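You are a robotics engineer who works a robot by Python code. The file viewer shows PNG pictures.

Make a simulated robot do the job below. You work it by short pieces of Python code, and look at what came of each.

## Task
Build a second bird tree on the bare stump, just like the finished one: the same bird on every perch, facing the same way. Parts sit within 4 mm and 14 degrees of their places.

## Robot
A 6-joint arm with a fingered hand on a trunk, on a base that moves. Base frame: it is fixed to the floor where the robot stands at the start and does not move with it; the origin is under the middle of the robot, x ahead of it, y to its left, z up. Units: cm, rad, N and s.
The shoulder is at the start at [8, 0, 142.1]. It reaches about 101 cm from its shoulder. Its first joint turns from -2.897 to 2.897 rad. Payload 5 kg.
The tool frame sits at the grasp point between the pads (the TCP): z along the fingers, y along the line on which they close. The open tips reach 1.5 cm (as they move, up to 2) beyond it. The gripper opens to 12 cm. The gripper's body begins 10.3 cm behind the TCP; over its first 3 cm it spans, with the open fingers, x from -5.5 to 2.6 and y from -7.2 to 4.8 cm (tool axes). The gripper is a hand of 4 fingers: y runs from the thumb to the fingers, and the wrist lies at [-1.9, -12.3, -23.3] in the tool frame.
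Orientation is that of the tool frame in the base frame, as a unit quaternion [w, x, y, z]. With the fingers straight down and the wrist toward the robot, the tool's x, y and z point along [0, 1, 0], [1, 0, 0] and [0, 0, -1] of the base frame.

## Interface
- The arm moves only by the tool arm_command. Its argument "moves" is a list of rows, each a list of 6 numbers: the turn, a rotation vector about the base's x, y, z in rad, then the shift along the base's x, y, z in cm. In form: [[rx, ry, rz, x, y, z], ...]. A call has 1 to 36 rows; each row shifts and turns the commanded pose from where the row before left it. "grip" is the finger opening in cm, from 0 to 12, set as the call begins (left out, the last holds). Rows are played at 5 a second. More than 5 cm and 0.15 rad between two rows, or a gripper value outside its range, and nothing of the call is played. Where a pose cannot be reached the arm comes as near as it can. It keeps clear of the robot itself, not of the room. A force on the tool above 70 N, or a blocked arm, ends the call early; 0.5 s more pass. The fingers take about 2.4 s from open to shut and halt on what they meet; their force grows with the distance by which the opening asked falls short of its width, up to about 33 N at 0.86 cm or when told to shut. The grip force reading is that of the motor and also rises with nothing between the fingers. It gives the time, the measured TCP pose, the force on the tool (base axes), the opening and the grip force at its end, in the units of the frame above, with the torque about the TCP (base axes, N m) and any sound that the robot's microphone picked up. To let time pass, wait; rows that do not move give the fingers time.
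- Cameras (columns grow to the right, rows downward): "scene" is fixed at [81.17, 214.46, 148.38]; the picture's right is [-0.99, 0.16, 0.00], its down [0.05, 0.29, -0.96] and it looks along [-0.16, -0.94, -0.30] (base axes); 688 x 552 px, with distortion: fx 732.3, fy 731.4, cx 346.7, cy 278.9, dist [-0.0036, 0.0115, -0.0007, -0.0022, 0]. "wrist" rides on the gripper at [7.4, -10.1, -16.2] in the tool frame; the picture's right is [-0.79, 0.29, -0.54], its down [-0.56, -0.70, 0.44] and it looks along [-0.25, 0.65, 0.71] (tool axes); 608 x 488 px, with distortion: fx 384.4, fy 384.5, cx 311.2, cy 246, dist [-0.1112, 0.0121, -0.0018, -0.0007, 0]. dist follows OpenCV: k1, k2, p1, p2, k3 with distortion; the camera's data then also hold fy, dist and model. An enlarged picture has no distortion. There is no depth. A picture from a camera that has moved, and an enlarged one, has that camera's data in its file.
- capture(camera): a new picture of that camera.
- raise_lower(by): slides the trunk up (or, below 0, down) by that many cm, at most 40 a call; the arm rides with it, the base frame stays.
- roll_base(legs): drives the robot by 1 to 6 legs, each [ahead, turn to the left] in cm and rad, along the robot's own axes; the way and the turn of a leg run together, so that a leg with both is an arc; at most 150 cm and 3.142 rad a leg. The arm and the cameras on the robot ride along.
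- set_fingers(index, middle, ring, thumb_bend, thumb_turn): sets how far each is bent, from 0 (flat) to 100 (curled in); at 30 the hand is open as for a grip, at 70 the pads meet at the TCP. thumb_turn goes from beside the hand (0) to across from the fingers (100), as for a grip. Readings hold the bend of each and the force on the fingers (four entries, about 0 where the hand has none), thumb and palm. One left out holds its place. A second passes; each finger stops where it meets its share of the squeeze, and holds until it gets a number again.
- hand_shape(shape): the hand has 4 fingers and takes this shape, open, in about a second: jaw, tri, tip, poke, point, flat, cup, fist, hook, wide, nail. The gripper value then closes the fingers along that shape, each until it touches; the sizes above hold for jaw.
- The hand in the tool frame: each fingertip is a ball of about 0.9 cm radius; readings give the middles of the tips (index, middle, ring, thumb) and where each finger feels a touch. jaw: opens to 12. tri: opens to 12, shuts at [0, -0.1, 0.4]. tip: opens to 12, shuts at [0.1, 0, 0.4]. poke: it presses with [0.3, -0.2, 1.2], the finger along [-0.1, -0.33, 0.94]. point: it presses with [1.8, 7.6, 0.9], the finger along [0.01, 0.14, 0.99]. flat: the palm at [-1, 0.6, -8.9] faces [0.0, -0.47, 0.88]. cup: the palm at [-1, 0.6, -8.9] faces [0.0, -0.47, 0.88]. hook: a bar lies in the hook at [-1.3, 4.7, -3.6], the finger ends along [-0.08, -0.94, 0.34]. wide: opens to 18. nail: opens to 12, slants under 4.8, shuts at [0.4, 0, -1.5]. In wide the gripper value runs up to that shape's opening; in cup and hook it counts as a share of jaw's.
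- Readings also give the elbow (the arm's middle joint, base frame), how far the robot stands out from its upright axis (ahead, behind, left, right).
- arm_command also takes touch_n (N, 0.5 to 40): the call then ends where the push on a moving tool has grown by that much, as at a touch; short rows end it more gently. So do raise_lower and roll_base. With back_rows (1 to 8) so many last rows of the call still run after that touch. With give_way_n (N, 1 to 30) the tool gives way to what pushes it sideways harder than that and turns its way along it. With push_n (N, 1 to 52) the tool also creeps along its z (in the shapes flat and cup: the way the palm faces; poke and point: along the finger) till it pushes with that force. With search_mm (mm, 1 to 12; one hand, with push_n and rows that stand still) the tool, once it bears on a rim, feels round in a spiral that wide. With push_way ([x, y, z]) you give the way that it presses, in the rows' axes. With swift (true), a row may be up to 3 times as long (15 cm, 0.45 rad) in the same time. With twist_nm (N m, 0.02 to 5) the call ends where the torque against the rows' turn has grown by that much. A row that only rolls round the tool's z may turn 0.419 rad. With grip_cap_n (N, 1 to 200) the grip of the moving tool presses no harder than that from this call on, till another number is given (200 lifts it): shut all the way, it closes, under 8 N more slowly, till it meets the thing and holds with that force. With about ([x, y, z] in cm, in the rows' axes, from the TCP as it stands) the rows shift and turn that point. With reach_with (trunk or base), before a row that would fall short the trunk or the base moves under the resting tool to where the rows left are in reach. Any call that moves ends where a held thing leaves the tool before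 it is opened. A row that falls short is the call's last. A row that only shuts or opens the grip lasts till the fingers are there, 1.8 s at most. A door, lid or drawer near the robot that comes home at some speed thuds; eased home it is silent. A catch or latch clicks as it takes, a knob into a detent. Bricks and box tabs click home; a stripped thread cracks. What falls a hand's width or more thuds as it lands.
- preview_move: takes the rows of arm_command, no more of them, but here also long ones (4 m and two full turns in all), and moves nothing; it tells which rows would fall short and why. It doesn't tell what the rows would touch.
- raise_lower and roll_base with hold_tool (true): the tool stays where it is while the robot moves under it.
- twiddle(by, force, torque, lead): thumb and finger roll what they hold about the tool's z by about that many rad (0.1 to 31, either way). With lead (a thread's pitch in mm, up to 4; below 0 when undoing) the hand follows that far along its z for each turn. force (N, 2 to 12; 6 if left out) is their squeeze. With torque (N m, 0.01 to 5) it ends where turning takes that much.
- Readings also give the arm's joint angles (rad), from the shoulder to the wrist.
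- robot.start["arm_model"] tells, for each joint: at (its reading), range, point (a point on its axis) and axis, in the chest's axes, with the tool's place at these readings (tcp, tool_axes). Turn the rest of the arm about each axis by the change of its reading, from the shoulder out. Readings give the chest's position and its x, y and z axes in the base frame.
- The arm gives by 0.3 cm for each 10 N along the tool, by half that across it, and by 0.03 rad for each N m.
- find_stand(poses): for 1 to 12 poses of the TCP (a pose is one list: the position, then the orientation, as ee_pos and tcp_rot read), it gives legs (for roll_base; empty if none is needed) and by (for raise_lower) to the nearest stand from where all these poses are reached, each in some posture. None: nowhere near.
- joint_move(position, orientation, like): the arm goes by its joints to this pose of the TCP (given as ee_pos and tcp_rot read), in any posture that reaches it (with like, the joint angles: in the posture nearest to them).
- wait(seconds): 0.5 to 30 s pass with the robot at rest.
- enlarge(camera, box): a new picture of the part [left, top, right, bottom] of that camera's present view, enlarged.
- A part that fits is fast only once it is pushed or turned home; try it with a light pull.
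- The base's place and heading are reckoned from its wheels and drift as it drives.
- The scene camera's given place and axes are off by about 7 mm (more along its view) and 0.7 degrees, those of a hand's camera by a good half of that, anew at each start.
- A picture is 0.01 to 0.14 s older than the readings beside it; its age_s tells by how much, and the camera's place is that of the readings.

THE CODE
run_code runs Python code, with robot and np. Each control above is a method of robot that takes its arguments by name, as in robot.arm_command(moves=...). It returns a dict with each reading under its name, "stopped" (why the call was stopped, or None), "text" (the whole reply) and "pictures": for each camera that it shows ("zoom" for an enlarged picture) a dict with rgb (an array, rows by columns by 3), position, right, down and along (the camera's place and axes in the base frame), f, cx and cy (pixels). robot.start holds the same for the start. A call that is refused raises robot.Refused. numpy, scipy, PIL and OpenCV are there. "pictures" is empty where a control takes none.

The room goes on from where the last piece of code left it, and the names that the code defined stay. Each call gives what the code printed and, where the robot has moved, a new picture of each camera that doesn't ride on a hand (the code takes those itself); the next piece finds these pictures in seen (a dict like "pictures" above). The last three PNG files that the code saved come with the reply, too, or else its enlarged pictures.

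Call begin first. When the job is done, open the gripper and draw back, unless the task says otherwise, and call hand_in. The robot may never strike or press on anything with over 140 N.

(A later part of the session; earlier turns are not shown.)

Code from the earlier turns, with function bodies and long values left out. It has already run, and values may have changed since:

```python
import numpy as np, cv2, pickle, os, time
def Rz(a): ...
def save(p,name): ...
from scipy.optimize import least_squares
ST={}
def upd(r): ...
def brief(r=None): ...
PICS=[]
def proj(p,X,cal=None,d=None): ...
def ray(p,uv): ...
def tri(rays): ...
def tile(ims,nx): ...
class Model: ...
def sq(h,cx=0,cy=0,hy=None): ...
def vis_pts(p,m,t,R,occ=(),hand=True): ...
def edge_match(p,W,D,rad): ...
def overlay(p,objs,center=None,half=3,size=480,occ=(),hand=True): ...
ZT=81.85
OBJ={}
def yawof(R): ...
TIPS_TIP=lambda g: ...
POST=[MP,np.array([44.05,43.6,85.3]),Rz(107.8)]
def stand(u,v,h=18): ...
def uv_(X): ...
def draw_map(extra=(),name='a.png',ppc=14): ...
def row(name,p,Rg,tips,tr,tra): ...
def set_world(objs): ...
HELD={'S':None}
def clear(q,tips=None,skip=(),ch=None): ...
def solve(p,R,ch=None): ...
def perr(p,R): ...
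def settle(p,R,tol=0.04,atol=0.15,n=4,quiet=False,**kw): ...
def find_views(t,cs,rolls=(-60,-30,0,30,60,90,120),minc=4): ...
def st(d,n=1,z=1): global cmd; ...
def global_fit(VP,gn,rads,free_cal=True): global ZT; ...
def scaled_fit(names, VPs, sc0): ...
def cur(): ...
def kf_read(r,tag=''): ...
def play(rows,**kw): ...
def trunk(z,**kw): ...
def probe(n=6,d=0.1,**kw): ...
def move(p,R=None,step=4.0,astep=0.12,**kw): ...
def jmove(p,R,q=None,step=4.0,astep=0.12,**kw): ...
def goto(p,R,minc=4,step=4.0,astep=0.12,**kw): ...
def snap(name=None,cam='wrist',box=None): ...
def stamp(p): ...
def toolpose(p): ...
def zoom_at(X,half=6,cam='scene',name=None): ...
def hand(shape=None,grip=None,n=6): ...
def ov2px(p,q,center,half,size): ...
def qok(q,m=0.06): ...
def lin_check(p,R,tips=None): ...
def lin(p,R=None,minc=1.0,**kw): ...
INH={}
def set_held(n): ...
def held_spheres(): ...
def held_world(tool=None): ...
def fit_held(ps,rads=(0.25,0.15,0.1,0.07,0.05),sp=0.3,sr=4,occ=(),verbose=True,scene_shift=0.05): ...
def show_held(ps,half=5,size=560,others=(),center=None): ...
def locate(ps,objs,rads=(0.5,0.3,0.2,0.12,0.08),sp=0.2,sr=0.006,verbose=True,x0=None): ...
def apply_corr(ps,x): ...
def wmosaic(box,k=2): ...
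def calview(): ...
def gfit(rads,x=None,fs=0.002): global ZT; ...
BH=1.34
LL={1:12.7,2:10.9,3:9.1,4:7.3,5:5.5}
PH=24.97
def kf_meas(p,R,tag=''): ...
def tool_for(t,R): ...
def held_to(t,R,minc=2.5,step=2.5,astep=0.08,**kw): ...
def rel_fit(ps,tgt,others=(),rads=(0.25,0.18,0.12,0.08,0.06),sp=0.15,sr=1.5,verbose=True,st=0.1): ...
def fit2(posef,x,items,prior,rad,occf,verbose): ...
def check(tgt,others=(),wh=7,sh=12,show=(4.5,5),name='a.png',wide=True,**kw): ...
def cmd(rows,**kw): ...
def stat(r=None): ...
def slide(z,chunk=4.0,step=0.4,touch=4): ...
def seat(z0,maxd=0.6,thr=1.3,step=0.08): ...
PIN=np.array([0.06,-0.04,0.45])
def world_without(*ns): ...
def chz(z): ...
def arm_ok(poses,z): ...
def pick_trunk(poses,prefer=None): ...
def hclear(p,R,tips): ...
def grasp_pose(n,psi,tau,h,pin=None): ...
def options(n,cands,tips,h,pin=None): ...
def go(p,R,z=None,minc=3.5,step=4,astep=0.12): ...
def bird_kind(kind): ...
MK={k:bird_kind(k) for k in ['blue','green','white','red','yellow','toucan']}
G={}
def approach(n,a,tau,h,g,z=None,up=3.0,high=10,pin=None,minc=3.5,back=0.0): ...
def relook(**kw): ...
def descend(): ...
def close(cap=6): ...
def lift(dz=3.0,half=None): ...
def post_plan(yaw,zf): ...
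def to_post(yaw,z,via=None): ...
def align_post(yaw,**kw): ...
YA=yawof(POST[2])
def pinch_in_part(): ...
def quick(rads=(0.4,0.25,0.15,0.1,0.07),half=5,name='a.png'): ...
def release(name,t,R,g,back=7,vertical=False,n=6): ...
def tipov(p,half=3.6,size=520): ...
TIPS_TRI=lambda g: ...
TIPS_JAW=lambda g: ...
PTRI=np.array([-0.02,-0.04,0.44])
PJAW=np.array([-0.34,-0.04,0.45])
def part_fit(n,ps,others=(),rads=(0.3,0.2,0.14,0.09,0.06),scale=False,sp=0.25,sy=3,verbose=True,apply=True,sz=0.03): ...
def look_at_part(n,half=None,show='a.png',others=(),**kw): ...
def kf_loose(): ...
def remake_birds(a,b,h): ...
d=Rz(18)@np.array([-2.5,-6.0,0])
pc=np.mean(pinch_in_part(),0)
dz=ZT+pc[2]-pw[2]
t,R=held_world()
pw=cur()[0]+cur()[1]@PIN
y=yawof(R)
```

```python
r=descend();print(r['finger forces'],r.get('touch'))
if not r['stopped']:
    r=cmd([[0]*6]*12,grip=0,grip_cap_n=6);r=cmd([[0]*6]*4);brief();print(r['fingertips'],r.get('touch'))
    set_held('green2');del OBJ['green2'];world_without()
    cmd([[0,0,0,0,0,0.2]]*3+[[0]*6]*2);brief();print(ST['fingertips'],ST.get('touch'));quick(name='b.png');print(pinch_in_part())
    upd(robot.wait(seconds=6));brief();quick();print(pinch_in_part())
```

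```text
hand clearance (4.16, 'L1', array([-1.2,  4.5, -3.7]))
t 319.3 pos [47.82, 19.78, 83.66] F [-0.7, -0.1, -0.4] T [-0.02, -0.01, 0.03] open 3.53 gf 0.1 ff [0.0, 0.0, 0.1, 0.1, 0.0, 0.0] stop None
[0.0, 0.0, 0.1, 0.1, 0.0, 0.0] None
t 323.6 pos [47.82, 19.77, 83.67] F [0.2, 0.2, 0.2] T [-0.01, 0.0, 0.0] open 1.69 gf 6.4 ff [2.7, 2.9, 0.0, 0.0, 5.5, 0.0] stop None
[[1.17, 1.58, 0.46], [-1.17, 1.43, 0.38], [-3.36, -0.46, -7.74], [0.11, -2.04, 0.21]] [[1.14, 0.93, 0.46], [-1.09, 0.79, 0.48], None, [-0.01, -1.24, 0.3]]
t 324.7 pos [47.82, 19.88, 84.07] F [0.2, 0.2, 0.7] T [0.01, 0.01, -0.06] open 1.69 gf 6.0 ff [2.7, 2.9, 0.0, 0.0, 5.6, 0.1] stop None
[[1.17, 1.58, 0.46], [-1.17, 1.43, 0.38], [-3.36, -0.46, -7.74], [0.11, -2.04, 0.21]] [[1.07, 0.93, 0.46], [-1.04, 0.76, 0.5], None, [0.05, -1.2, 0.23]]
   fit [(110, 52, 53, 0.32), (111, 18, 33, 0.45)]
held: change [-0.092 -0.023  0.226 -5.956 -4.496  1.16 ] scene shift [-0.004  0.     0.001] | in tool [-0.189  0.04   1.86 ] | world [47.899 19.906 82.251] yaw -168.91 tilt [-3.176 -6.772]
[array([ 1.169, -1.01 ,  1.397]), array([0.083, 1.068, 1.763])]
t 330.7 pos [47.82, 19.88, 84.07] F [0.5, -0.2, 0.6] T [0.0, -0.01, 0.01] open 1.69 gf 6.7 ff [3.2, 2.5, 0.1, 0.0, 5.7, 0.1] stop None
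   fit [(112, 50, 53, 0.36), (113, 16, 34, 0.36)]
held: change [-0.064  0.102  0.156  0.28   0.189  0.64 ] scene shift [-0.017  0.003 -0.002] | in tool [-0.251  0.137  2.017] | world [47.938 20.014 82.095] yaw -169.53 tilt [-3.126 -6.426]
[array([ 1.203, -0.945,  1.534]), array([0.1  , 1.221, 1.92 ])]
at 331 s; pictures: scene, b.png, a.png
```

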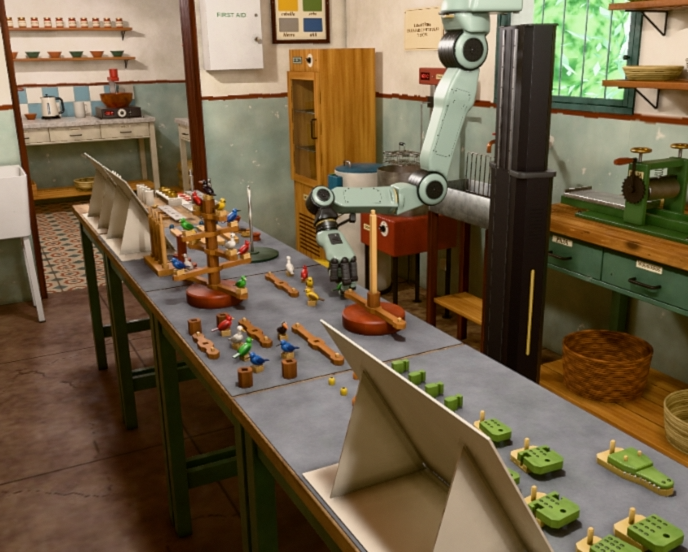

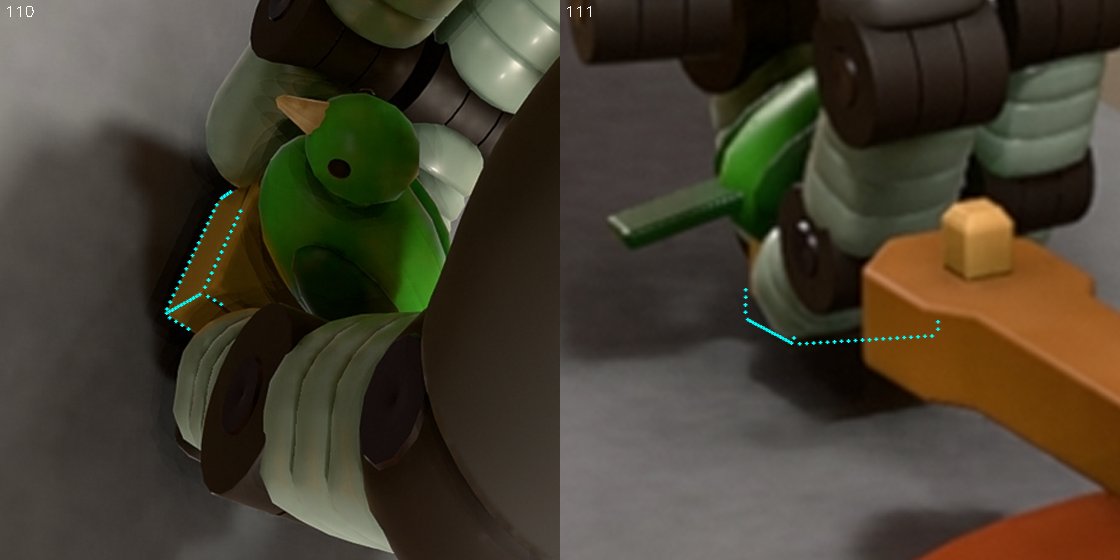

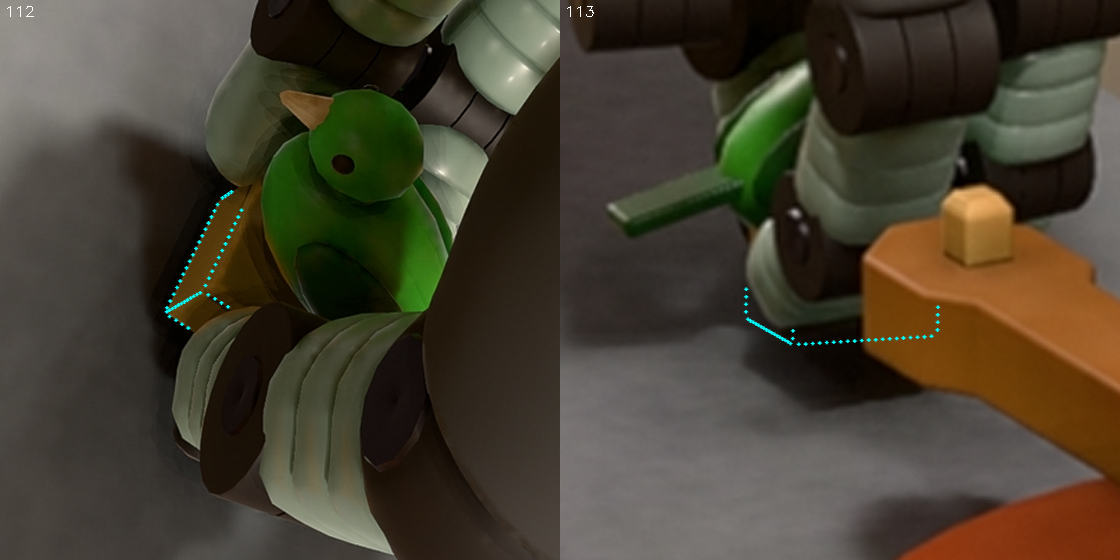

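```python
def rewarp(p,q):
    s=q['f']/p['f'];return cv2.warpAffine(p['rgb'],np.array([[s,0,q['cx']-s*p['cx']],[0,s,q['cy']-s*p['cy']]]),q['rgb'].shape[1::-1],flags=cv2.INTER_CUBIC)
a=rewarp(PICS[110],PICS[112]);b=PICS[112]['rgb'];save(np.hstack([b,np.clip(np.abs(a.astype(int)-b)*4,0,255).astype(np.uint8)]),'b.png')
INH['t']=INH['t0']+[0,-0.15,0];INH['R']=INH['R0'].copy()
lin(cur()[0]+[0,0,9],step=2,minc=-1)
p,B=tool_for(np.r_[(Rz(18)@[66,12,0])[:2],96],Rz(YA));print(arm_ok([(p,B)],148));goto(p,B,step=2.5,astep=0.1);probe(2);brief()
ps=quick(rads=(0.3,0.2,0.14,0.1,0.06),half=4);print(pinch_in_part())
```

```text
(14.697038697492314, 0.6267608419526072)
t 337.5 pos [59.33, 31.96, 97.61] F [0.2, -0.2, -0.2] T [0.0, -0.03, 0.04] open 1.33 gf 6.4 ff [3.1, 2.9, 0.0, 0.0, 5.9, 0.0] stop None
   fit [(114, 54, 54, 0.17), (115, 51, 51, 0.36)]
held: change [-0.122  0.042  0.073 -0.39   2.166  1.609] scene shift [-0.003  0.001 -0.002] | in tool [-0.103 -0.14   1.715] | world [59.215 31.799 95.952] yaw 105.68 tilt [ 0.057 -1.963]
[array([ 1.212, -0.965,  1.094]), array([0.191, 1.116, 1.316])]
at 338 s; pictures: scene, b.png, a.png
```

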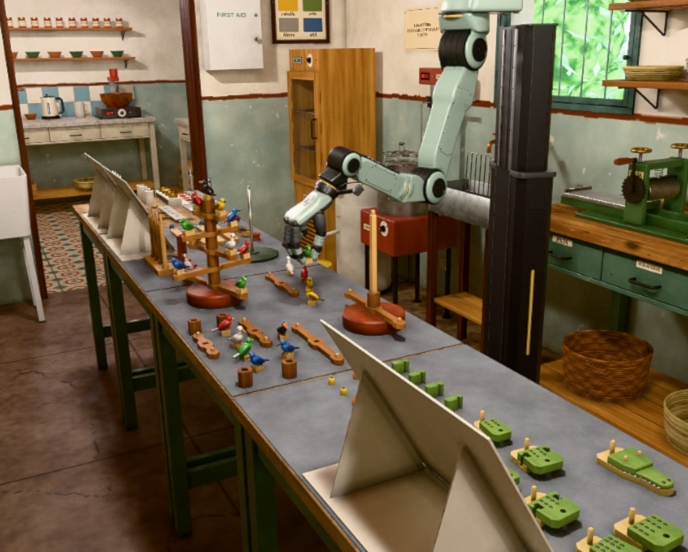

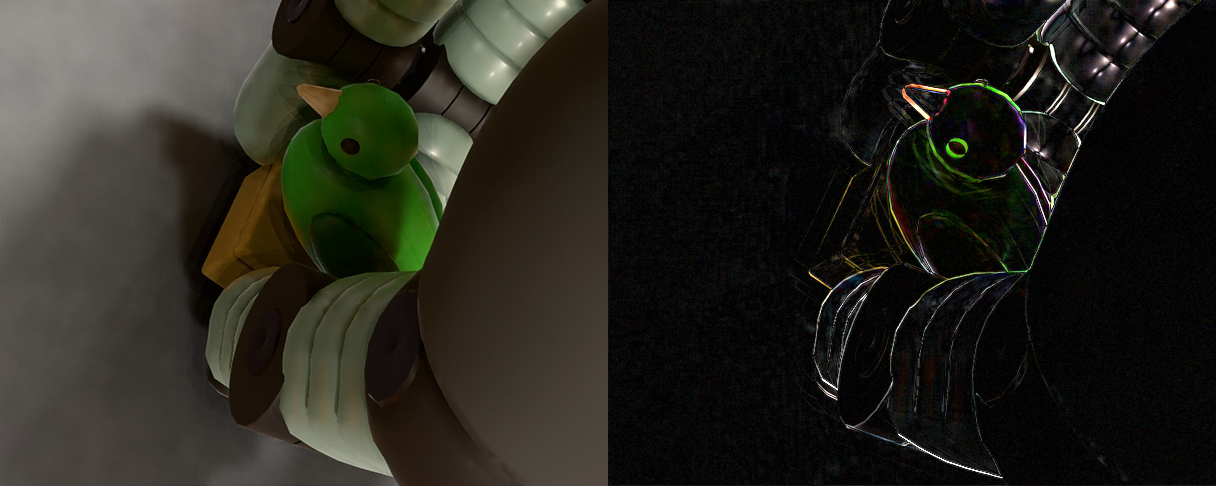

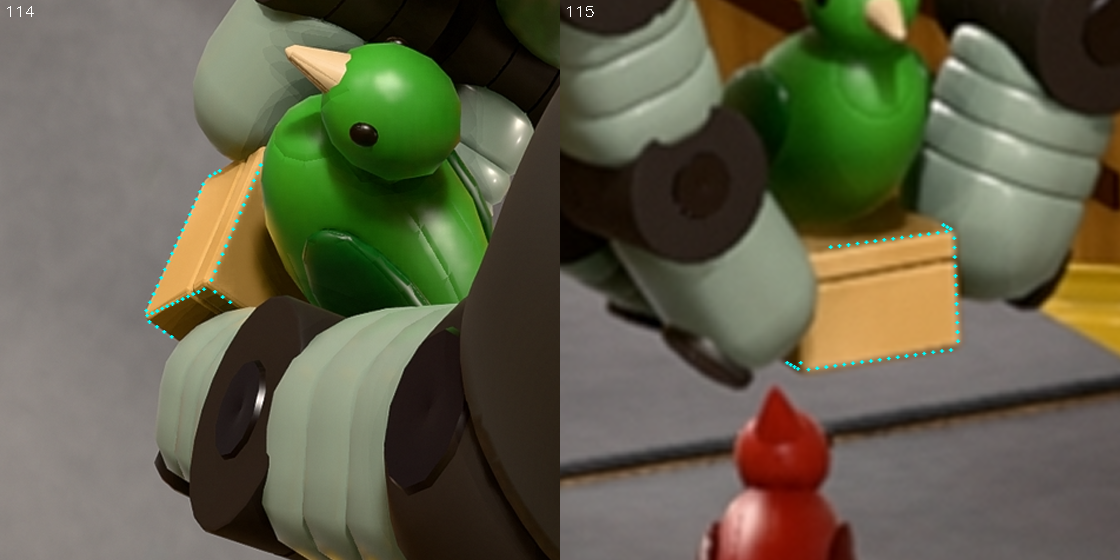

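```python
remake_birds(1.1,0.99,1.39)
lib23=r'''
def perch(k,s):
    if k==6: return POST[1]+[0,0,PH+0.03],Rz(YA+180)
    m,t,R=OBJ['L%d'%k];y=yawof(R);want=YA+90*((k+1)%2)+(0 if s>0 else 180)
    if abs((y-want+180)%360-180)>90: y+=180
    return t+Rz(y)[:,0]*LL[k]+[0,0,BH],Rz(y)
def perch_plan(k,s):
    t,R=perch(k,s);hs=HELD['S'];HELD['S']=None;poses=[tool_for(t+[0,0,z],R) for z in (0,1.5,4,8)]
    print('psi %.0f'%yawof(poses[0][1]),'hand',[hclear(p,B,ST['fingertips'])[:2] for p,B in poses]);HELD['S']=hs
    o=pick_trunk(poses);print('trunk',o);return o
def to_perch(k,s,z=None,high=7,hover=1.5):
    t,R=perch(k,s);p,B=tool_for(t+[0,0,high],R);go(p,B,z,minc=2.5,step=2.5,astep=0.1)
    held_to(t+[0,0,hover],R,minc=0.15,step=1.2);kf_loose();probe(4)
def perch_check(k,s,refit=True,name='a.png',**kw):
    t,R=held_world();ps=[zoom_at(t,5,'wrist'),zoom_at(t,10),snap()];n='L%d'%k if k<6 else 'post'
    if refit and k<6:
        OBJ['_h']=[INH['m'],*held_world()]
        try: part_fit(n,ps,[POST],sp=0.1,sy=1.5,sz=0.05)
        finally: del OBJ['_h']
    tg=[OBJ[n]];rel_fit(ps,tg,[o for kk,o in OBJ.items() if kk!=n and np.linalg.norm(o[1]-t)<25],**dict(dict(sp=0.08,sr=1.5,st=0.08),**kw))
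    save(tile(show_held(ps[:1],3.5,640,others=tg)+show_held(ps[1:2],3.5,640,others=tg),2),name)
    tp,Rp=perch(k,s);t,R=held_world();print('offset from peg',t-tp,'in perch axes',Rp.T@(t-tp),'dyaw %.1f'%((yawof(R)-yawof(Rp)+180)%360-180));return ps
'''
open('lib23.py','w').write(lib23); exec(lib23)
OBJ['L1'][1]=POST[1]+[0.03,0.05,0.02];world_without()
o=perch_plan(1,1)
to_perch(1,1,o[0]);brief();ps=perch_check(1,1)
```

```text
psi 109 hand [(0.36, 'L1'), (1.58, 'L1'), (3.77, 'L1'), (6.79, 'post')]
trunk (148, 10.6, 0.55)
t 345.8 pos [40.59, 56.04, 90.19] F [-0.2, 0.0, 0.5] T [-0.01, -0.03, 0.01] open 1.36 gf 6.0 ff [3.1, 2.8, 0.0, 0.0, 6.0, 0.0] stop None
   fit [(116, 44, 50, 0.71), (117, 378, 430, 0.38), (118, 157, 163, 0.37), (118, 110, 126, 0.11)]
L1 moved [ 0.018 -0.034 -0.056  0.031] tool [-0.105  0.183  0.009] [-0.004  0.005  0.032]
   fit [(116, 54, 54, 0.44), (117, 47, 47, 0.18), (118, 54, 54, 0.65), (116, 44, 50, 0.44), (117, 375, 432, 0.37), (118, 155, 161, 0.33)]
in-hand change [ 0.032  0.013  0.014  0.406 -0.582  1.252] tool [-0.01   0.006  0.01 ] [-0.006  0.011  0.039] scene [-0.003  0.004 -0.003] 
 held at [40.355 56.038 88.39 ] yaw 105.94 tilt [0.302 0.426]
offset from peg [-0.081  0.237  1.593] in perch axes [0.25  0.007 1.593] dyaw -1.2
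at 346 s; pictures: scene, a.png
```

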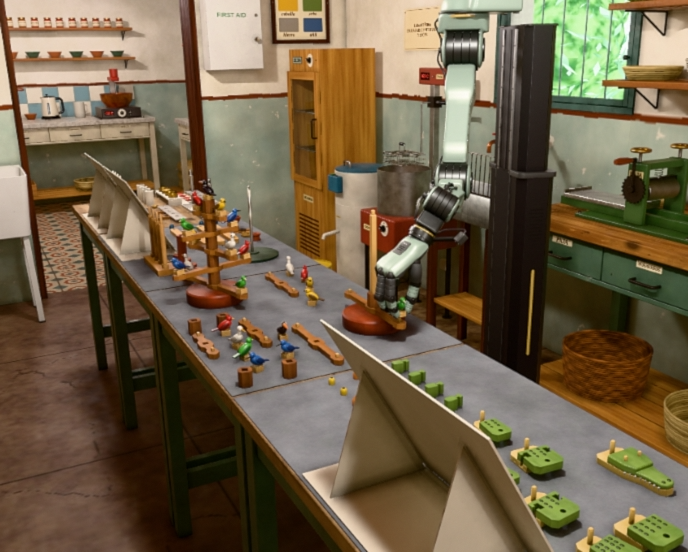

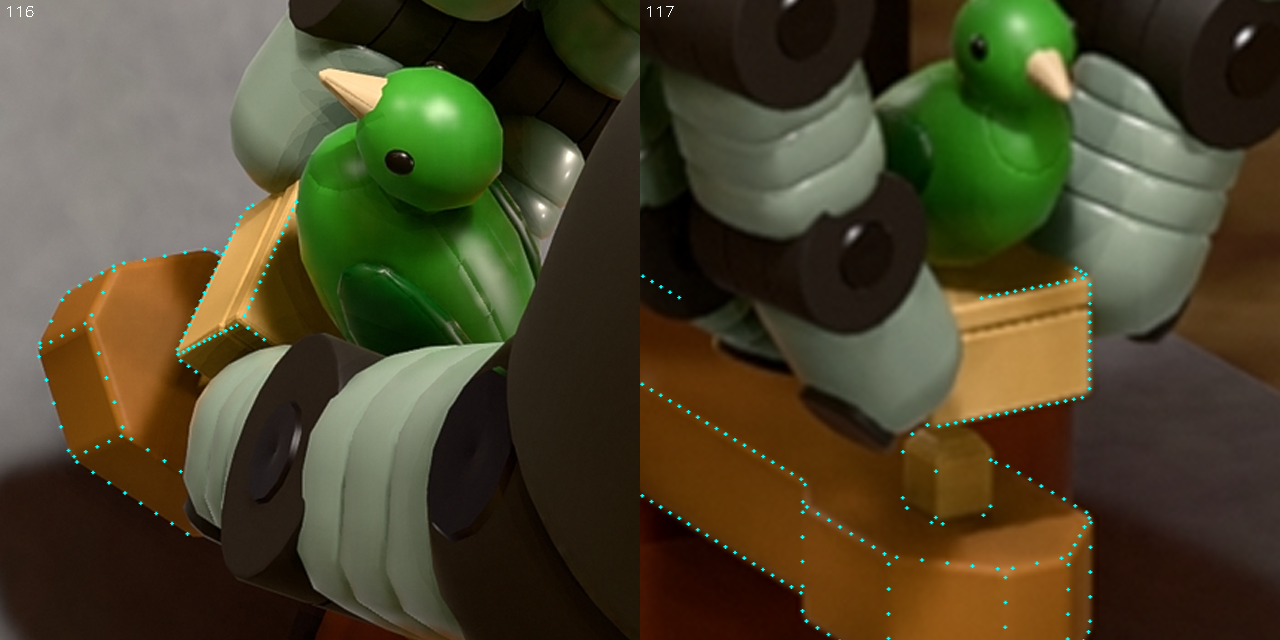

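```python
lib24=r'''
def pstat(k,s):
    tp,Rp=perch(k,s);t,R=held_world();r=ST;print('off',Rp.T@(t-tp),'F',r.get('mean force',r['contact_force']),'ff',[r['finger forces'][i] for i in (0,1,2,4)],(r['stopped'] or '')[:20]);return (t-tp)[2]
def lower_on(k,s,z0,z1,step=0.2,thr=1.2):
    z=z0
    while z>z1+1e-6:
        d=min(step,z-z1);z-=d;r=cmd([[0,0,0,0,0,-d]]+[[0]*6]*5);h=pstat(k,s)
        if r['mean force'][2]>thr: return False
    return True
def align_perch(k,s,z):
    t,R=perch(k,s);held_to(t+[0,0,z],R,minc=None,step=0.4)
'''
open('lib24.py','w').write(lib24); exec(lib24)
align_perch(1,1,1.15);ps=perch_check(1,1,refit=False,name='b.png')
align_perch(1,1,1.1)
ok=lower_on(1,1,1.1,0.3);print(ok)
ps=perch_check(1,1,refit=False)
```

```text
fit [(119, 59, 59, 0.39), (120, 49, 49, 0.19), (121, 58, 59, 0.65), (119, 43, 50, 0.84), (120, 376, 422, 0.37), (121, 132, 140, 0.38)]
in-hand change [-0.069  0.003  0.053  0.396  0.154 -1.542] tool [-0.074 -0.134 -0.081] [-0.061  0.01   0.098] scene [-0.006  0.006 -0.004] 
 held at [40.382 55.591 87.814] yaw 108.78 tilt [0.463 0.115]
offset from peg [-0.054 -0.209  1.017] in perch axes [-0.184  0.113  1.017] dyaw 1.6
off [-0.002 -0.007  0.898] F [0.31, -0.03, -0.19] ff [2.7, 2.9, 0.1, 5.8] 
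off [-0.005 -0.011  0.699] F [-0.09, -0.28, 0.06] ff [3.2, 2.6, 0.0, 5.8] 
off [-0.009 -0.014  0.497] F [-0.17, -0.07, -0.1] ff [3.3, 2.4, 0.1, 5.6] 
off [-0.012 -0.018  0.298] F [-0.11, -0.06, 0.01] ff [2.5, 2.7, 0.0, 5.4] 
True
   fit [(122, 58, 58, 0.28), (123, 47, 47, 0.25), (124, 58, 58, 0.58), (122, 37, 43, 1.03), (123, 332, 373, 0.69), (124, 149, 153, 0.47)]
in-hand change [-0.003  0.03  -0.001 -0.475  1.084  1.113] tool [ 0.01  -0.033 -0.03 ] [-0.075 -0.008  0.242] scene [-0.035 -0.009  0.03 ] 
 held at [40.505 55.784 87.067] yaw 106.29 tilt [-0.209 -1.117]
offset from peg [ 0.069 -0.017  0.27 ] in perch axes [-0.036 -0.061  0.27 ] dyaw -0.9
at 353 s; pictures: scene, b.png, a.png
```

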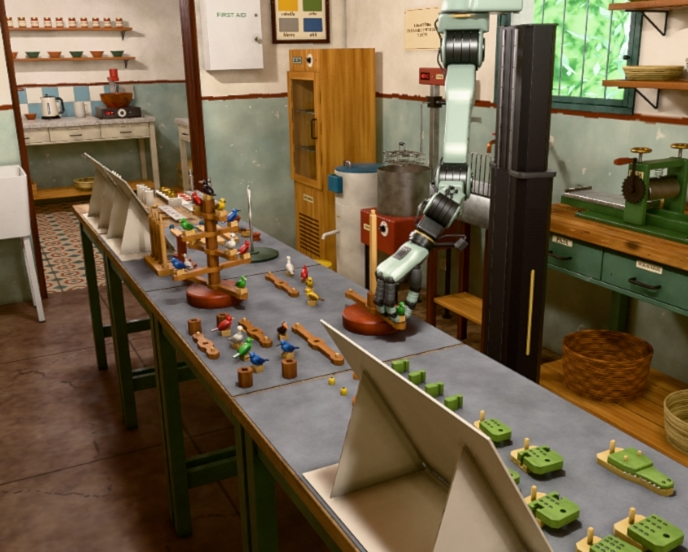

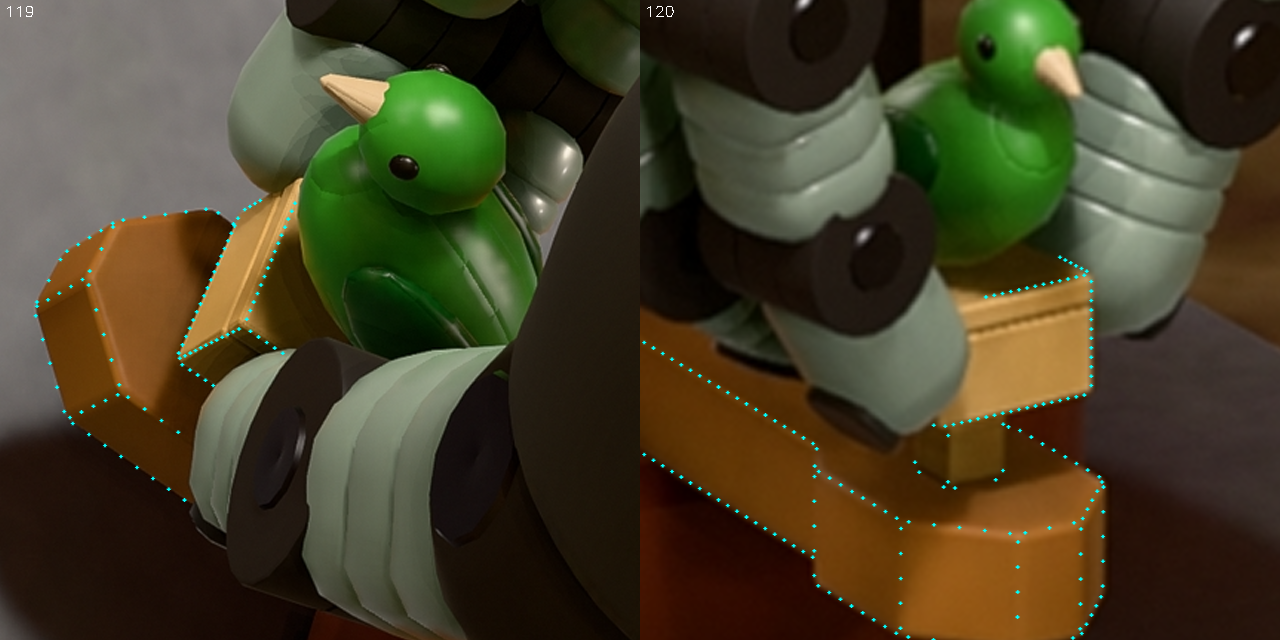

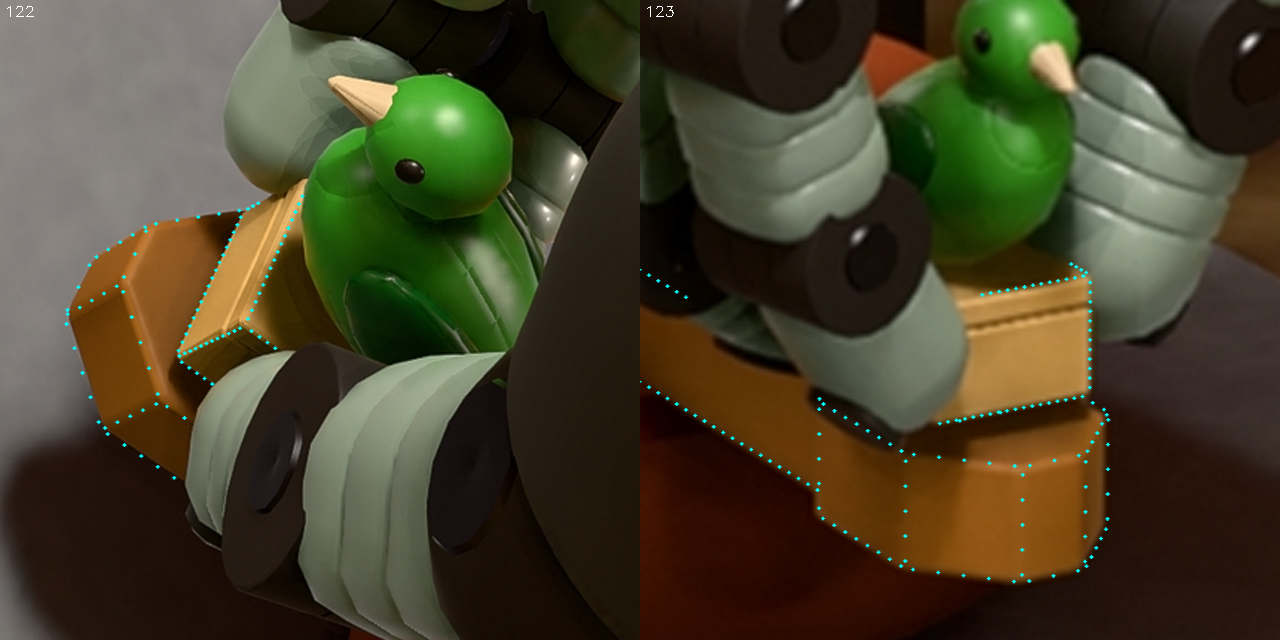

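```python
ok=lower_on(1,1,0.27,0.0,step=0.09,thr=0.9);print(ok)
release('b1+',*perch(1,1),3.6,back=7,vertical=True);kf_loose()
ps=look_at_part('b1+',sz=0.1,others=[OBJ['L1']])
```

```text
off [-0.037 -0.062  0.18 ] F [-0.07, -0.04, 0.39] ff [2.5, 2.9, 0.0, 5.5] 
off [-0.04  -0.065  0.091] F [0.07, -0.21, -0.16] ff [2.5, 2.7, 0.1, 5.5] 
off [-0.04  -0.065  0.001] F [0.06, -0.21, -0.08] ff [2.9, 2.5, 0.0, 5.5] 
True
hand tri 3.53 [58.0, 58.0, 95.0, 58.0, 100.0] [[1.19, 2.7, 0.39], [-1.17, 2.7, 0.5], [-3.33, -0.82, -6.59], [-0.1, -2.8, 0.36]]
t 361.7 pos [40.91, 55.86, 96.13] F [0.0, 0.0, -0.6] T [0.0, -0.03, 0.0] open 3.53 gf 0.0 ff [0.0, 0.0, 0.1, 0.0, 0.1, 0.0] stop None
   fit [(125, 106, 107, 0.91), (126, 125, 126, 0.38), (127, 107, 107, 0.33), (125, 92, 122, 0.59), (127, 230, 244, 0.4)]
b1+ moved [ 0.026  0.037  0.06  -1.855] tool [-0.048  0.16   0.06 ] [-0.01   0.     0.115]
at 362 s; pictures: scene, a.png
```

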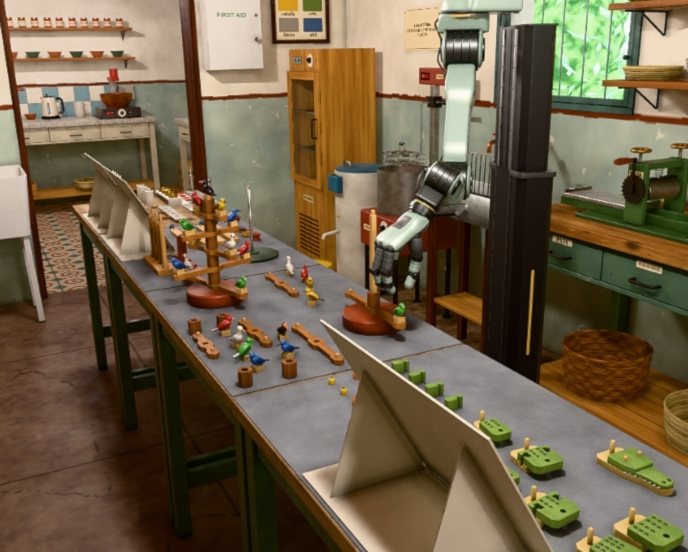

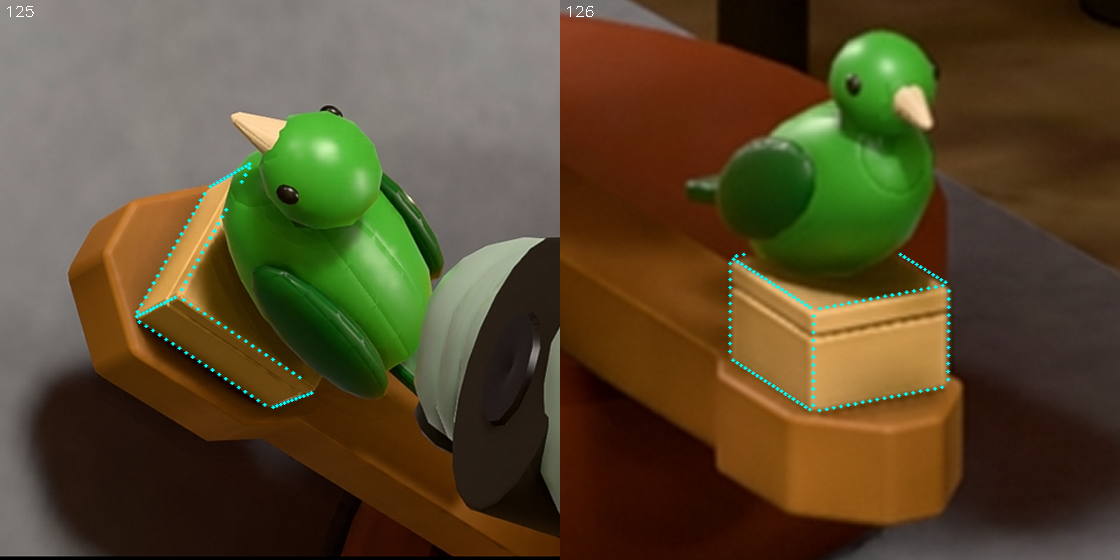

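```python
def shape(sh,g):
    tips={'jaw':TIPS_JAW,'tri':TIPS_TRI,'tip':TIPS_TIP}[sh](12)
    c=min(clear(ST['joint angles'],tips),clear(ST['joint angles'],TIPS_JAW(6)))
    if c[0]<1.5: raise RuntimeError('no room to change shape %s'%(c,))
    if ST['shape']!=sh: upd(robot.hand_shape(shape=sh));hand(grip=g,n=14)
    else: hand(grip=g,n=5)
def rise(dz=6): lin(cur()[0]+[0,0,dz],step=2.5,minc=0.2)
rise(5)
p,R=grasp_pose('white2',yawof(OBJ['white2'][2])+180,0,1.2,PJAW);go(p+[0,0,14],R,152)
shape('jaw',3.6)
ps=approach('white2',180,0,1.2,3.6,up=4.5,high=12,pin=PJAW)
```

```text
hand jaw 3.68 [59.0, 58.0, 58.0, 57.0, 100.0] [[0.74, 2.6, 0.36], [-1.36, 2.71, 0.58], [-3.48, 2.81, 0.0], [-0.04, -2.91, 0.29]]
way down (4.263176266834719, 'parts')
   fit [(128, 49, 49, 0.59), (129, 97, 98, 0.56)]
white2 moved [-0.039  0.011 -0.001  1.112] tool [ 0.017 -0.001 -0.004] [-0.004 -0.005 -0.003]
at 379 s; pictures: scene, a.png
```

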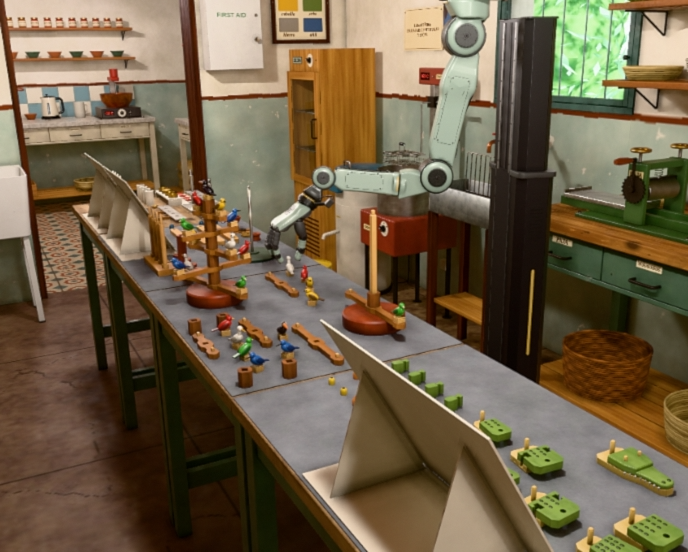

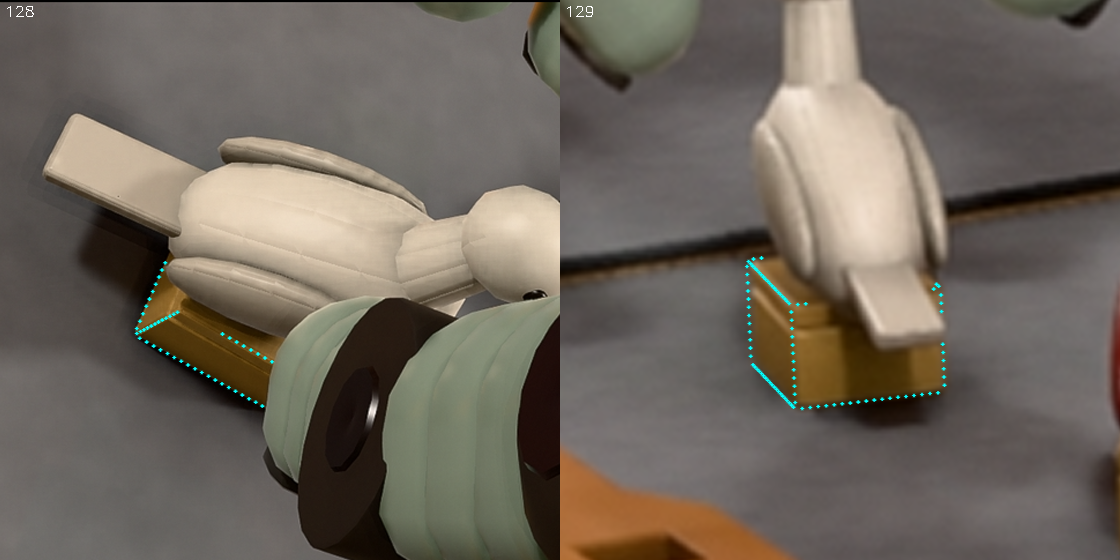

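```python
lib25=r'''
def recenter(tol=0.09,n=2):
    for i in range(n):
        nm=G['n'];look_at_part(nm,show='b.png',sp=0.04,sy=0.7,rads=(0.22,0.15,0.1,0.06))
        p,R=grasp_pose(nm,yawof(OBJ[nm][2])+G['a'],G['tau'],G['h'],G['pin']);e=cur()[0]-p;print('grasp error (tool axes)',R.T@e,'z',round(e[2],2))
        if np.linalg.norm(e[:2])<tol and abs(e[2])<0.12: break
        move(cur()[0]-e*0.8,R,step=0.3)
def close3(cap=6):
    r=cmd([[0]*6]*12,grip=0,grip_cap_n=cap);r=cmd([[0]*6]*3)
    for i in range(3):
        if r['finger forces'][4]>0.6*cap: break
        r=cmd([[0]*6]*5)
    brief();print(r['fingertips'],r.get('touch'))
def lift_bird(dz=1.5):
    n=G['n'];set_held(n);del OBJ[n];world_without()
    tt=ST.get('touch')
    if tt and tt[0] and tt[3]:
        ym=(np.mean([tt[i][1] for i in (0,1) if tt[i]])+tt[3][1])/2;print('y from touch',round(ym,2),'model',round(INH['t'][1],2));INH['t'][1]=0.3*INH['t'][1]+0.7*ym
    cmd([[0,0,0,0,0,0.25]]*2+[[0,0,0,0,0,(dz-0.5)/2]]*2+[[0]*6]*2);brief();print(ST['fingertips'],ST.get('touch'))
    t,R=held_world();ps=[zoom_at(t+[0,0,1],4,'wrist'),zoom_at(t,10)]
    fit_held(ps,rads=(0.2,0.14,0.1,0.06),scene_shift=0.05,sr=2,sp=0.08,occ=list(OBJ.values()));save(tile(show_held(ps,3.2,560),2),'a.png');print(pinch_in_part());return ps
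'''
open('lib25.py','w').write(lib25); exec(lib25)
r=descend()
if not r['stopped']:
    recenter();close3();ps=lift_bird()
```

```text
hand clearance (1.15, 'L3', array([ 0.7,  3.6, -0.9]))
t 381.9 pos [60.72, -3.44, 83.5] F [0.0, 0.5, 0.3] T [-0.02, -0.02, 0.01] open 3.68 gf 0.0 ff [0.0, 0.0, 0.1, 0.0, 0.0, 0.1] stop None
   fit [(130, 67, 79, 0.67), (131, 97, 97, 0.37)]
white2 moved [-0.005 -0.006 -0.     0.336] tool [-0.044  0.039  0.075] [-0.003  0.008 -0.008]
grasp error (tool axes) [ 0.054 -0.031 -0.073] z 0.07
t 386.2 pos [60.71, -3.44, 83.53] F [0.5, 0.4, -0.4] T [-0.01, 0.02, 0.01] open 1.61 gf 6.4 ff [3.4, 2.1, 0.1, 0.0, 5.3, 0.1] stop None
[[0.65, 1.7, 0.54], [-1.39, 1.58, 0.6], [-3.43, 1.08, -0.01], [-0.07, -1.85, 0.33]] [[0.65, 1.05, 0.58], [-1.38, 0.83, 0.38], None, [0.01, -1.06, 0.28]]
y from touch -0.06 model -0.01
t 387.5 pos [60.66, -3.38, 84.98] F [-0.9, 0.1, 0.4] T [0.02, 0.03, -0.01] open 1.6 gf 7.0 ff [3.3, 1.7, 0.0, 0.0, 4.9, 0.0] stop None
[[0.77, 1.58, 0.41], [-1.39, 1.58, 0.6], [-3.43, 1.08, -0.01], [0.09, -1.84, 0.31]] [[0.83, 0.89, 0.53], [-1.49, 0.91, 0.45], None, [-0.04, -1.05, 0.37]]
   fit [(132, 18, 18, 0.59), (133, 45, 46, 0.21)]
held: change [ 0.009 -0.03   0.039 -0.611 -0.278  1.508] scene shift [-0.008  0.005 -0.014] | in tool [-0.39  -0.063  1.762] | world [60.671 -3.839 83.323] yaw -81.83 tilt [-0.652  0.179]
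[array([-1.233,  0.942,  1.228]), array([-0.324, -0.979,  1.404])]
at 388 s; pictures: scene, b.png, a.png
```

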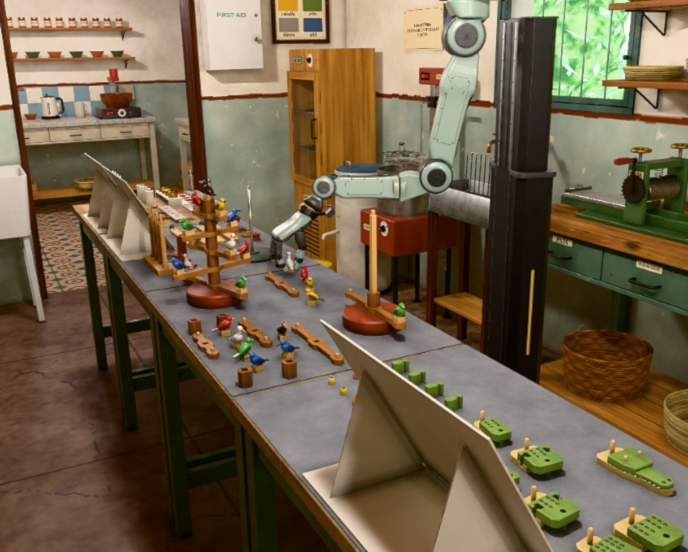

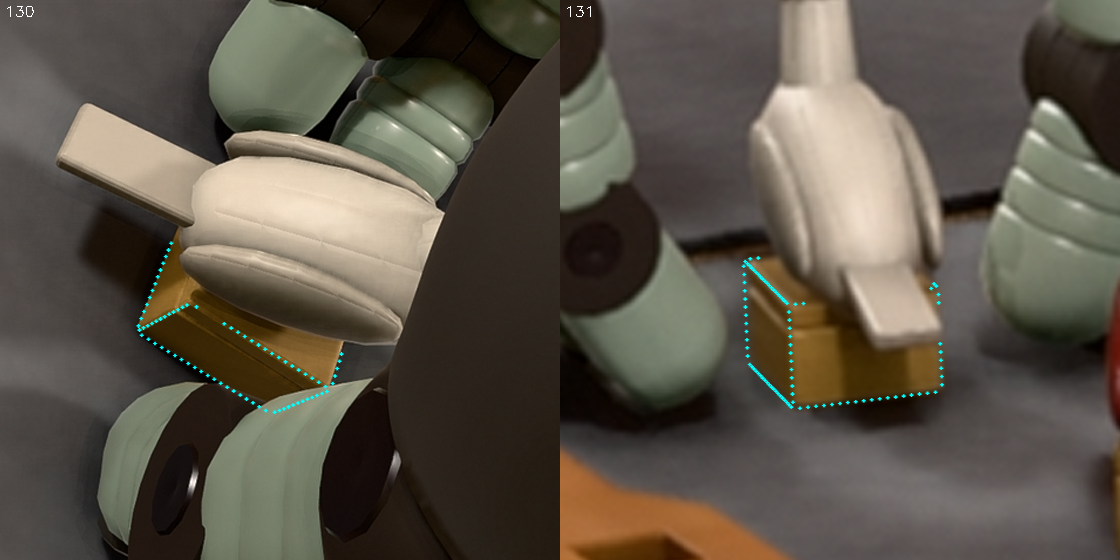

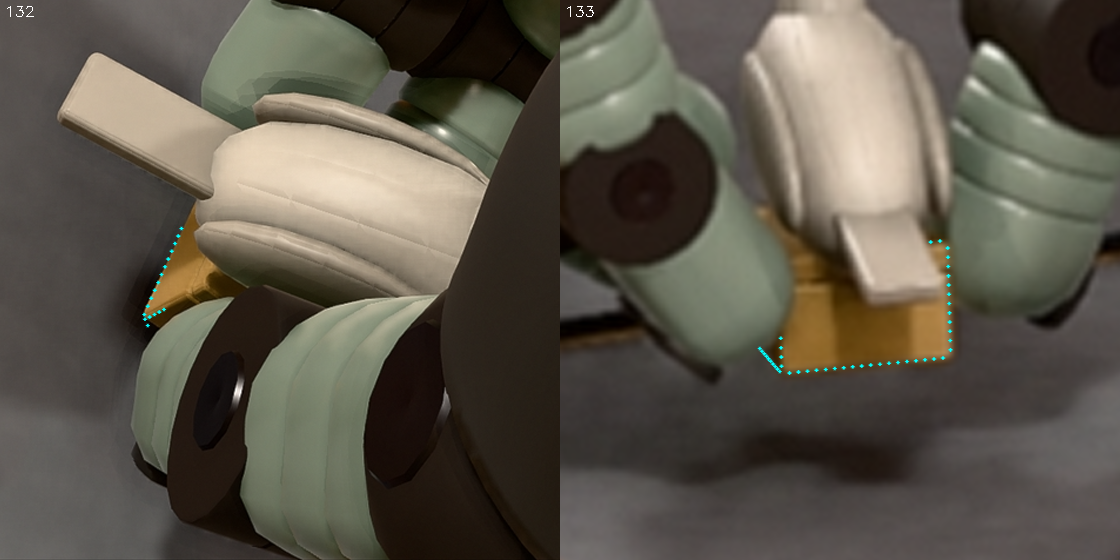

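```python
lin(cur()[0]+[0,0,8],step=2,minc=0.1)
o=perch_plan(1,-1)
to_perch(1,-1,o[0]);brief();ps=perch_check(1,-1)
```

```text
psi 108 hand [(0.32, 'L1'), (1.56, 'L1'), (3.74, 'L1'), (7.58, 'L1')]
trunk (151, 12.9, np.float64(0.37))
t 399.0 pos [47.88, 31.97, 90.0] F [0.4, -0.5, -0.3] T [0.02, 0.0, -0.03] open 1.68 gf 6.1 ff [3.0, 2.4, 0.0, 0.1, 5.3, 0.1] stop None
   fit [(134, 70, 81, 0.92), (135, 405, 427, 0.36), (136, 245, 263, 0.38), (136, 182, 182, 0.14)]
L1 moved [-0.043 -0.018 -0.005 -0.443] tool [-0.151  0.022  0.118] [-0.009  0.02   0.01 ]
   fit [(134, 10, 19, 0.51), (135, 28, 31, 0.24), (136, 17, 19, 0.76), (134, 69, 79, 0.87), (135, 419, 455, 0.34), (136, 242, 261, 0.38)]
in-hand change [-0.022 -0.059  0.056  0.074 -0.451 -0.114] tool [-0.016  0.021  0.021] [-0.011  0.022 -0.004] scene [-0.004  0.003 -0.004] 
 held at [47.753 31.507 88.391] yaw -72.64 tilt [-0.039  0.624]
offset from peg [-0.038  0.022  1.599] in perch axes [-0.032 -0.03   1.599] dyaw 0.6
at 399 s; pictures: scene, a.png
```

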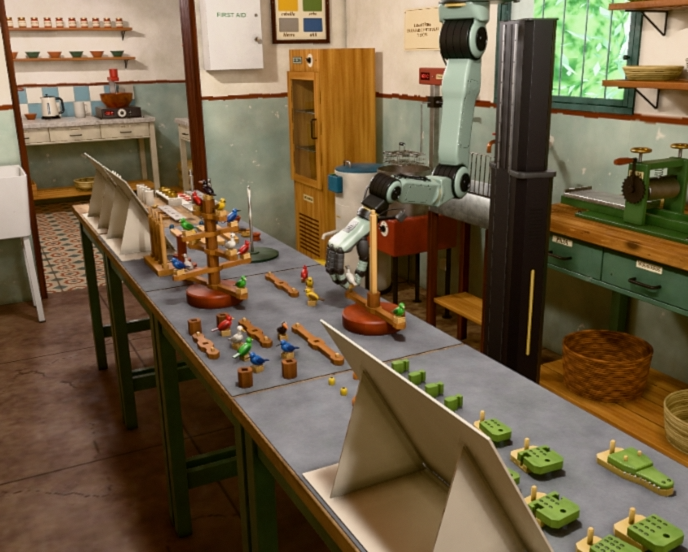

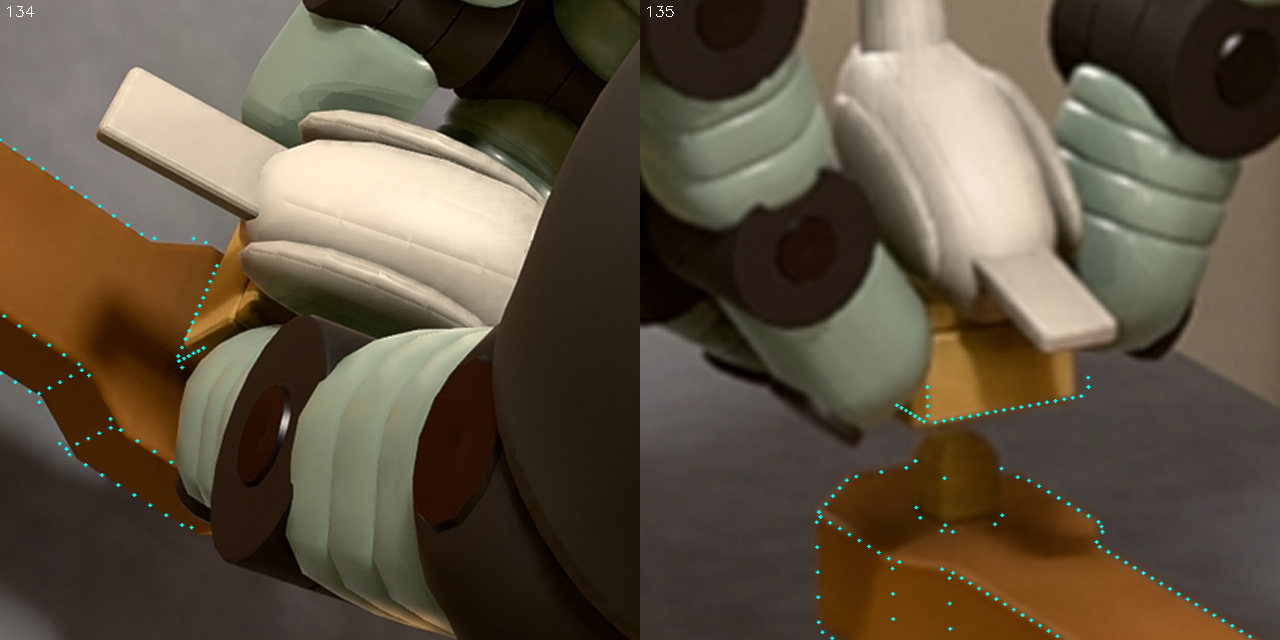

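```python
# pose of white2 when it stood on the table
aW,BW=toolpose(PICS[130]);tW,RW=aW+BW@INH['t0'],BW@INH['R0'];print(tW,yawof(RW))
cc=tW+[0,0,1.3]
for a,b in [((91,103),(868-560,335)),((57,160),(941-560,329))]:
    X,e=tri([ray(PICS[130],ov2px(PICS[130],a,cc,3.6,560)),ray(PICS[131],ov2px(PICS[131],b,cc,3.6,560))]);print(RW.T@(X-tW),e)
def tail_pts(x):
    xe,ze,sl,w,th=x;u=np.array([np.cos(np.radians(sl)),0,np.sin(np.radians(sl))]);n=np.array([-u[2],0,u[0]]);c=np.array([xe,0,ze]);Y=np.array([0,w,0])
    A=[c+Y,c-Y,c-Y-n*th,c+Y-n*th];return A,[a+u*1.55 for a in A]
def bird_full(kind,tx,a=1.1,b=0.99,h=1.39):
    m=Model();o=sq(a,hy=b);m.loft(o,0,o,h);m.cap(o,h);m.cap(o,0);A,B=tail_pts(tx)
    for i in range(4): j=(i+1)%4;m.quad(A[i],A[j],B[j],B[i]);m.E+=[[A[i],B[i]],[A[i],A[j]]]
    m.quad(*A)
    m.S=[[-1.2,0,1.95,.72],[-.75,0,2.15,.93],[-.3,0,2.45,1.02],[.2,0,2.7,.97],[.7,0,3.0,.75],[.8,0,4.0,.72]]+[[x,s*.82,2.3+(x+.6)*.45,r] for s in (1,-1) for x,r in [(-1.5,.33),(-1.1,.45),(-.6,.5),(-.1,.45),(.3,.35)]]+([[.8,0,5.15,.72]] if kind=='white' else [])
    return m.done(0.1)
def fit_tail(views,x0):
    x=np.array(x0,float)
    for rad in (0.25,0.15,0.1,0.06,0.05):
        m=bird_full('white',x);A,B=tail_pts(x);M=[]
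        segs=[(0,i,1,i) for i in range(4)]+[(0,i,0,(i+1)%4) for i in range(4)]
        ss=np.linspace(.1,.9,9)
        def P_(x):
            AB=tail_pts(x);return np.array([AB[a][i]*(1-s)+AB[b][j]*s for a,i,b,j in segs for s in ss])
        P=P_(x);D=np.repeat([(lambda d:d/np.linalg.norm(d))([A,B][b][j]-[A,B][a][i]) for a,i,b,j in segs],9,0);m.P,m.D=P,D
        for p,t,R in views:
            v=vis_pts(p,m,t,R);q,n,ok,w=edge_match(p,P[v]@R.T+t,D[v]@R.T,rad);M.append((p,t,R,np.where(v)[0][ok],q[ok],n[ok],w[ok]))
        def f(x):
            P=P_(x);o=np.concatenate([((proj(p,P[i]@R.T+t)-q)*n).sum(1)*w for p,t,R,i,q,n,w in M]);return np.r_[np.sign(o)*np.sqrt(2*np.log1p(.5*o*o)),(x-x0)/[.3,.3,5,.1,.1]]
        x=least_squares(f,x,x_scale='jac').x
    return x
TX=fit_tail([(PICS[i],tW,RW) for i in (130,131,128,129)],[-3.55,1.58,15,.45,.22]);print(TX)
m=bird_full('white',TX);g=bird_full('green',TX);b1=OBJ['b1+']
save(tile([overlay(PICS[i],[(m,tW,RW)],center=cc-RW[:,0],half=3.4,size=480) for i in (130,131)]+[overlay(PICS[i],[(g,*b1[1:])],center=b1[1]+[0,0,1.3],half=4,size=480) for i in (126,)]+[overlay(PICS[i],[(g,*OBJ[n][1:])],center=OBJ[n][1]+[0,0,1.3],half=4,size=480) for n,i in [('yellow1',14),('blue2',10),('red2',14),('toucan',10),('green1',8)]],4),'a.png')
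```

```text
[60.729 -3.833 81.867] -80.29574860564439
[-3.342  0.54   1.556] [0.011, 0.011]
[-3.424 -0.394  1.55 ] [0.009, 0.009]
[-3.462  1.602 15.856  0.443  0.026]
at 399 s; pictures: a.png
```

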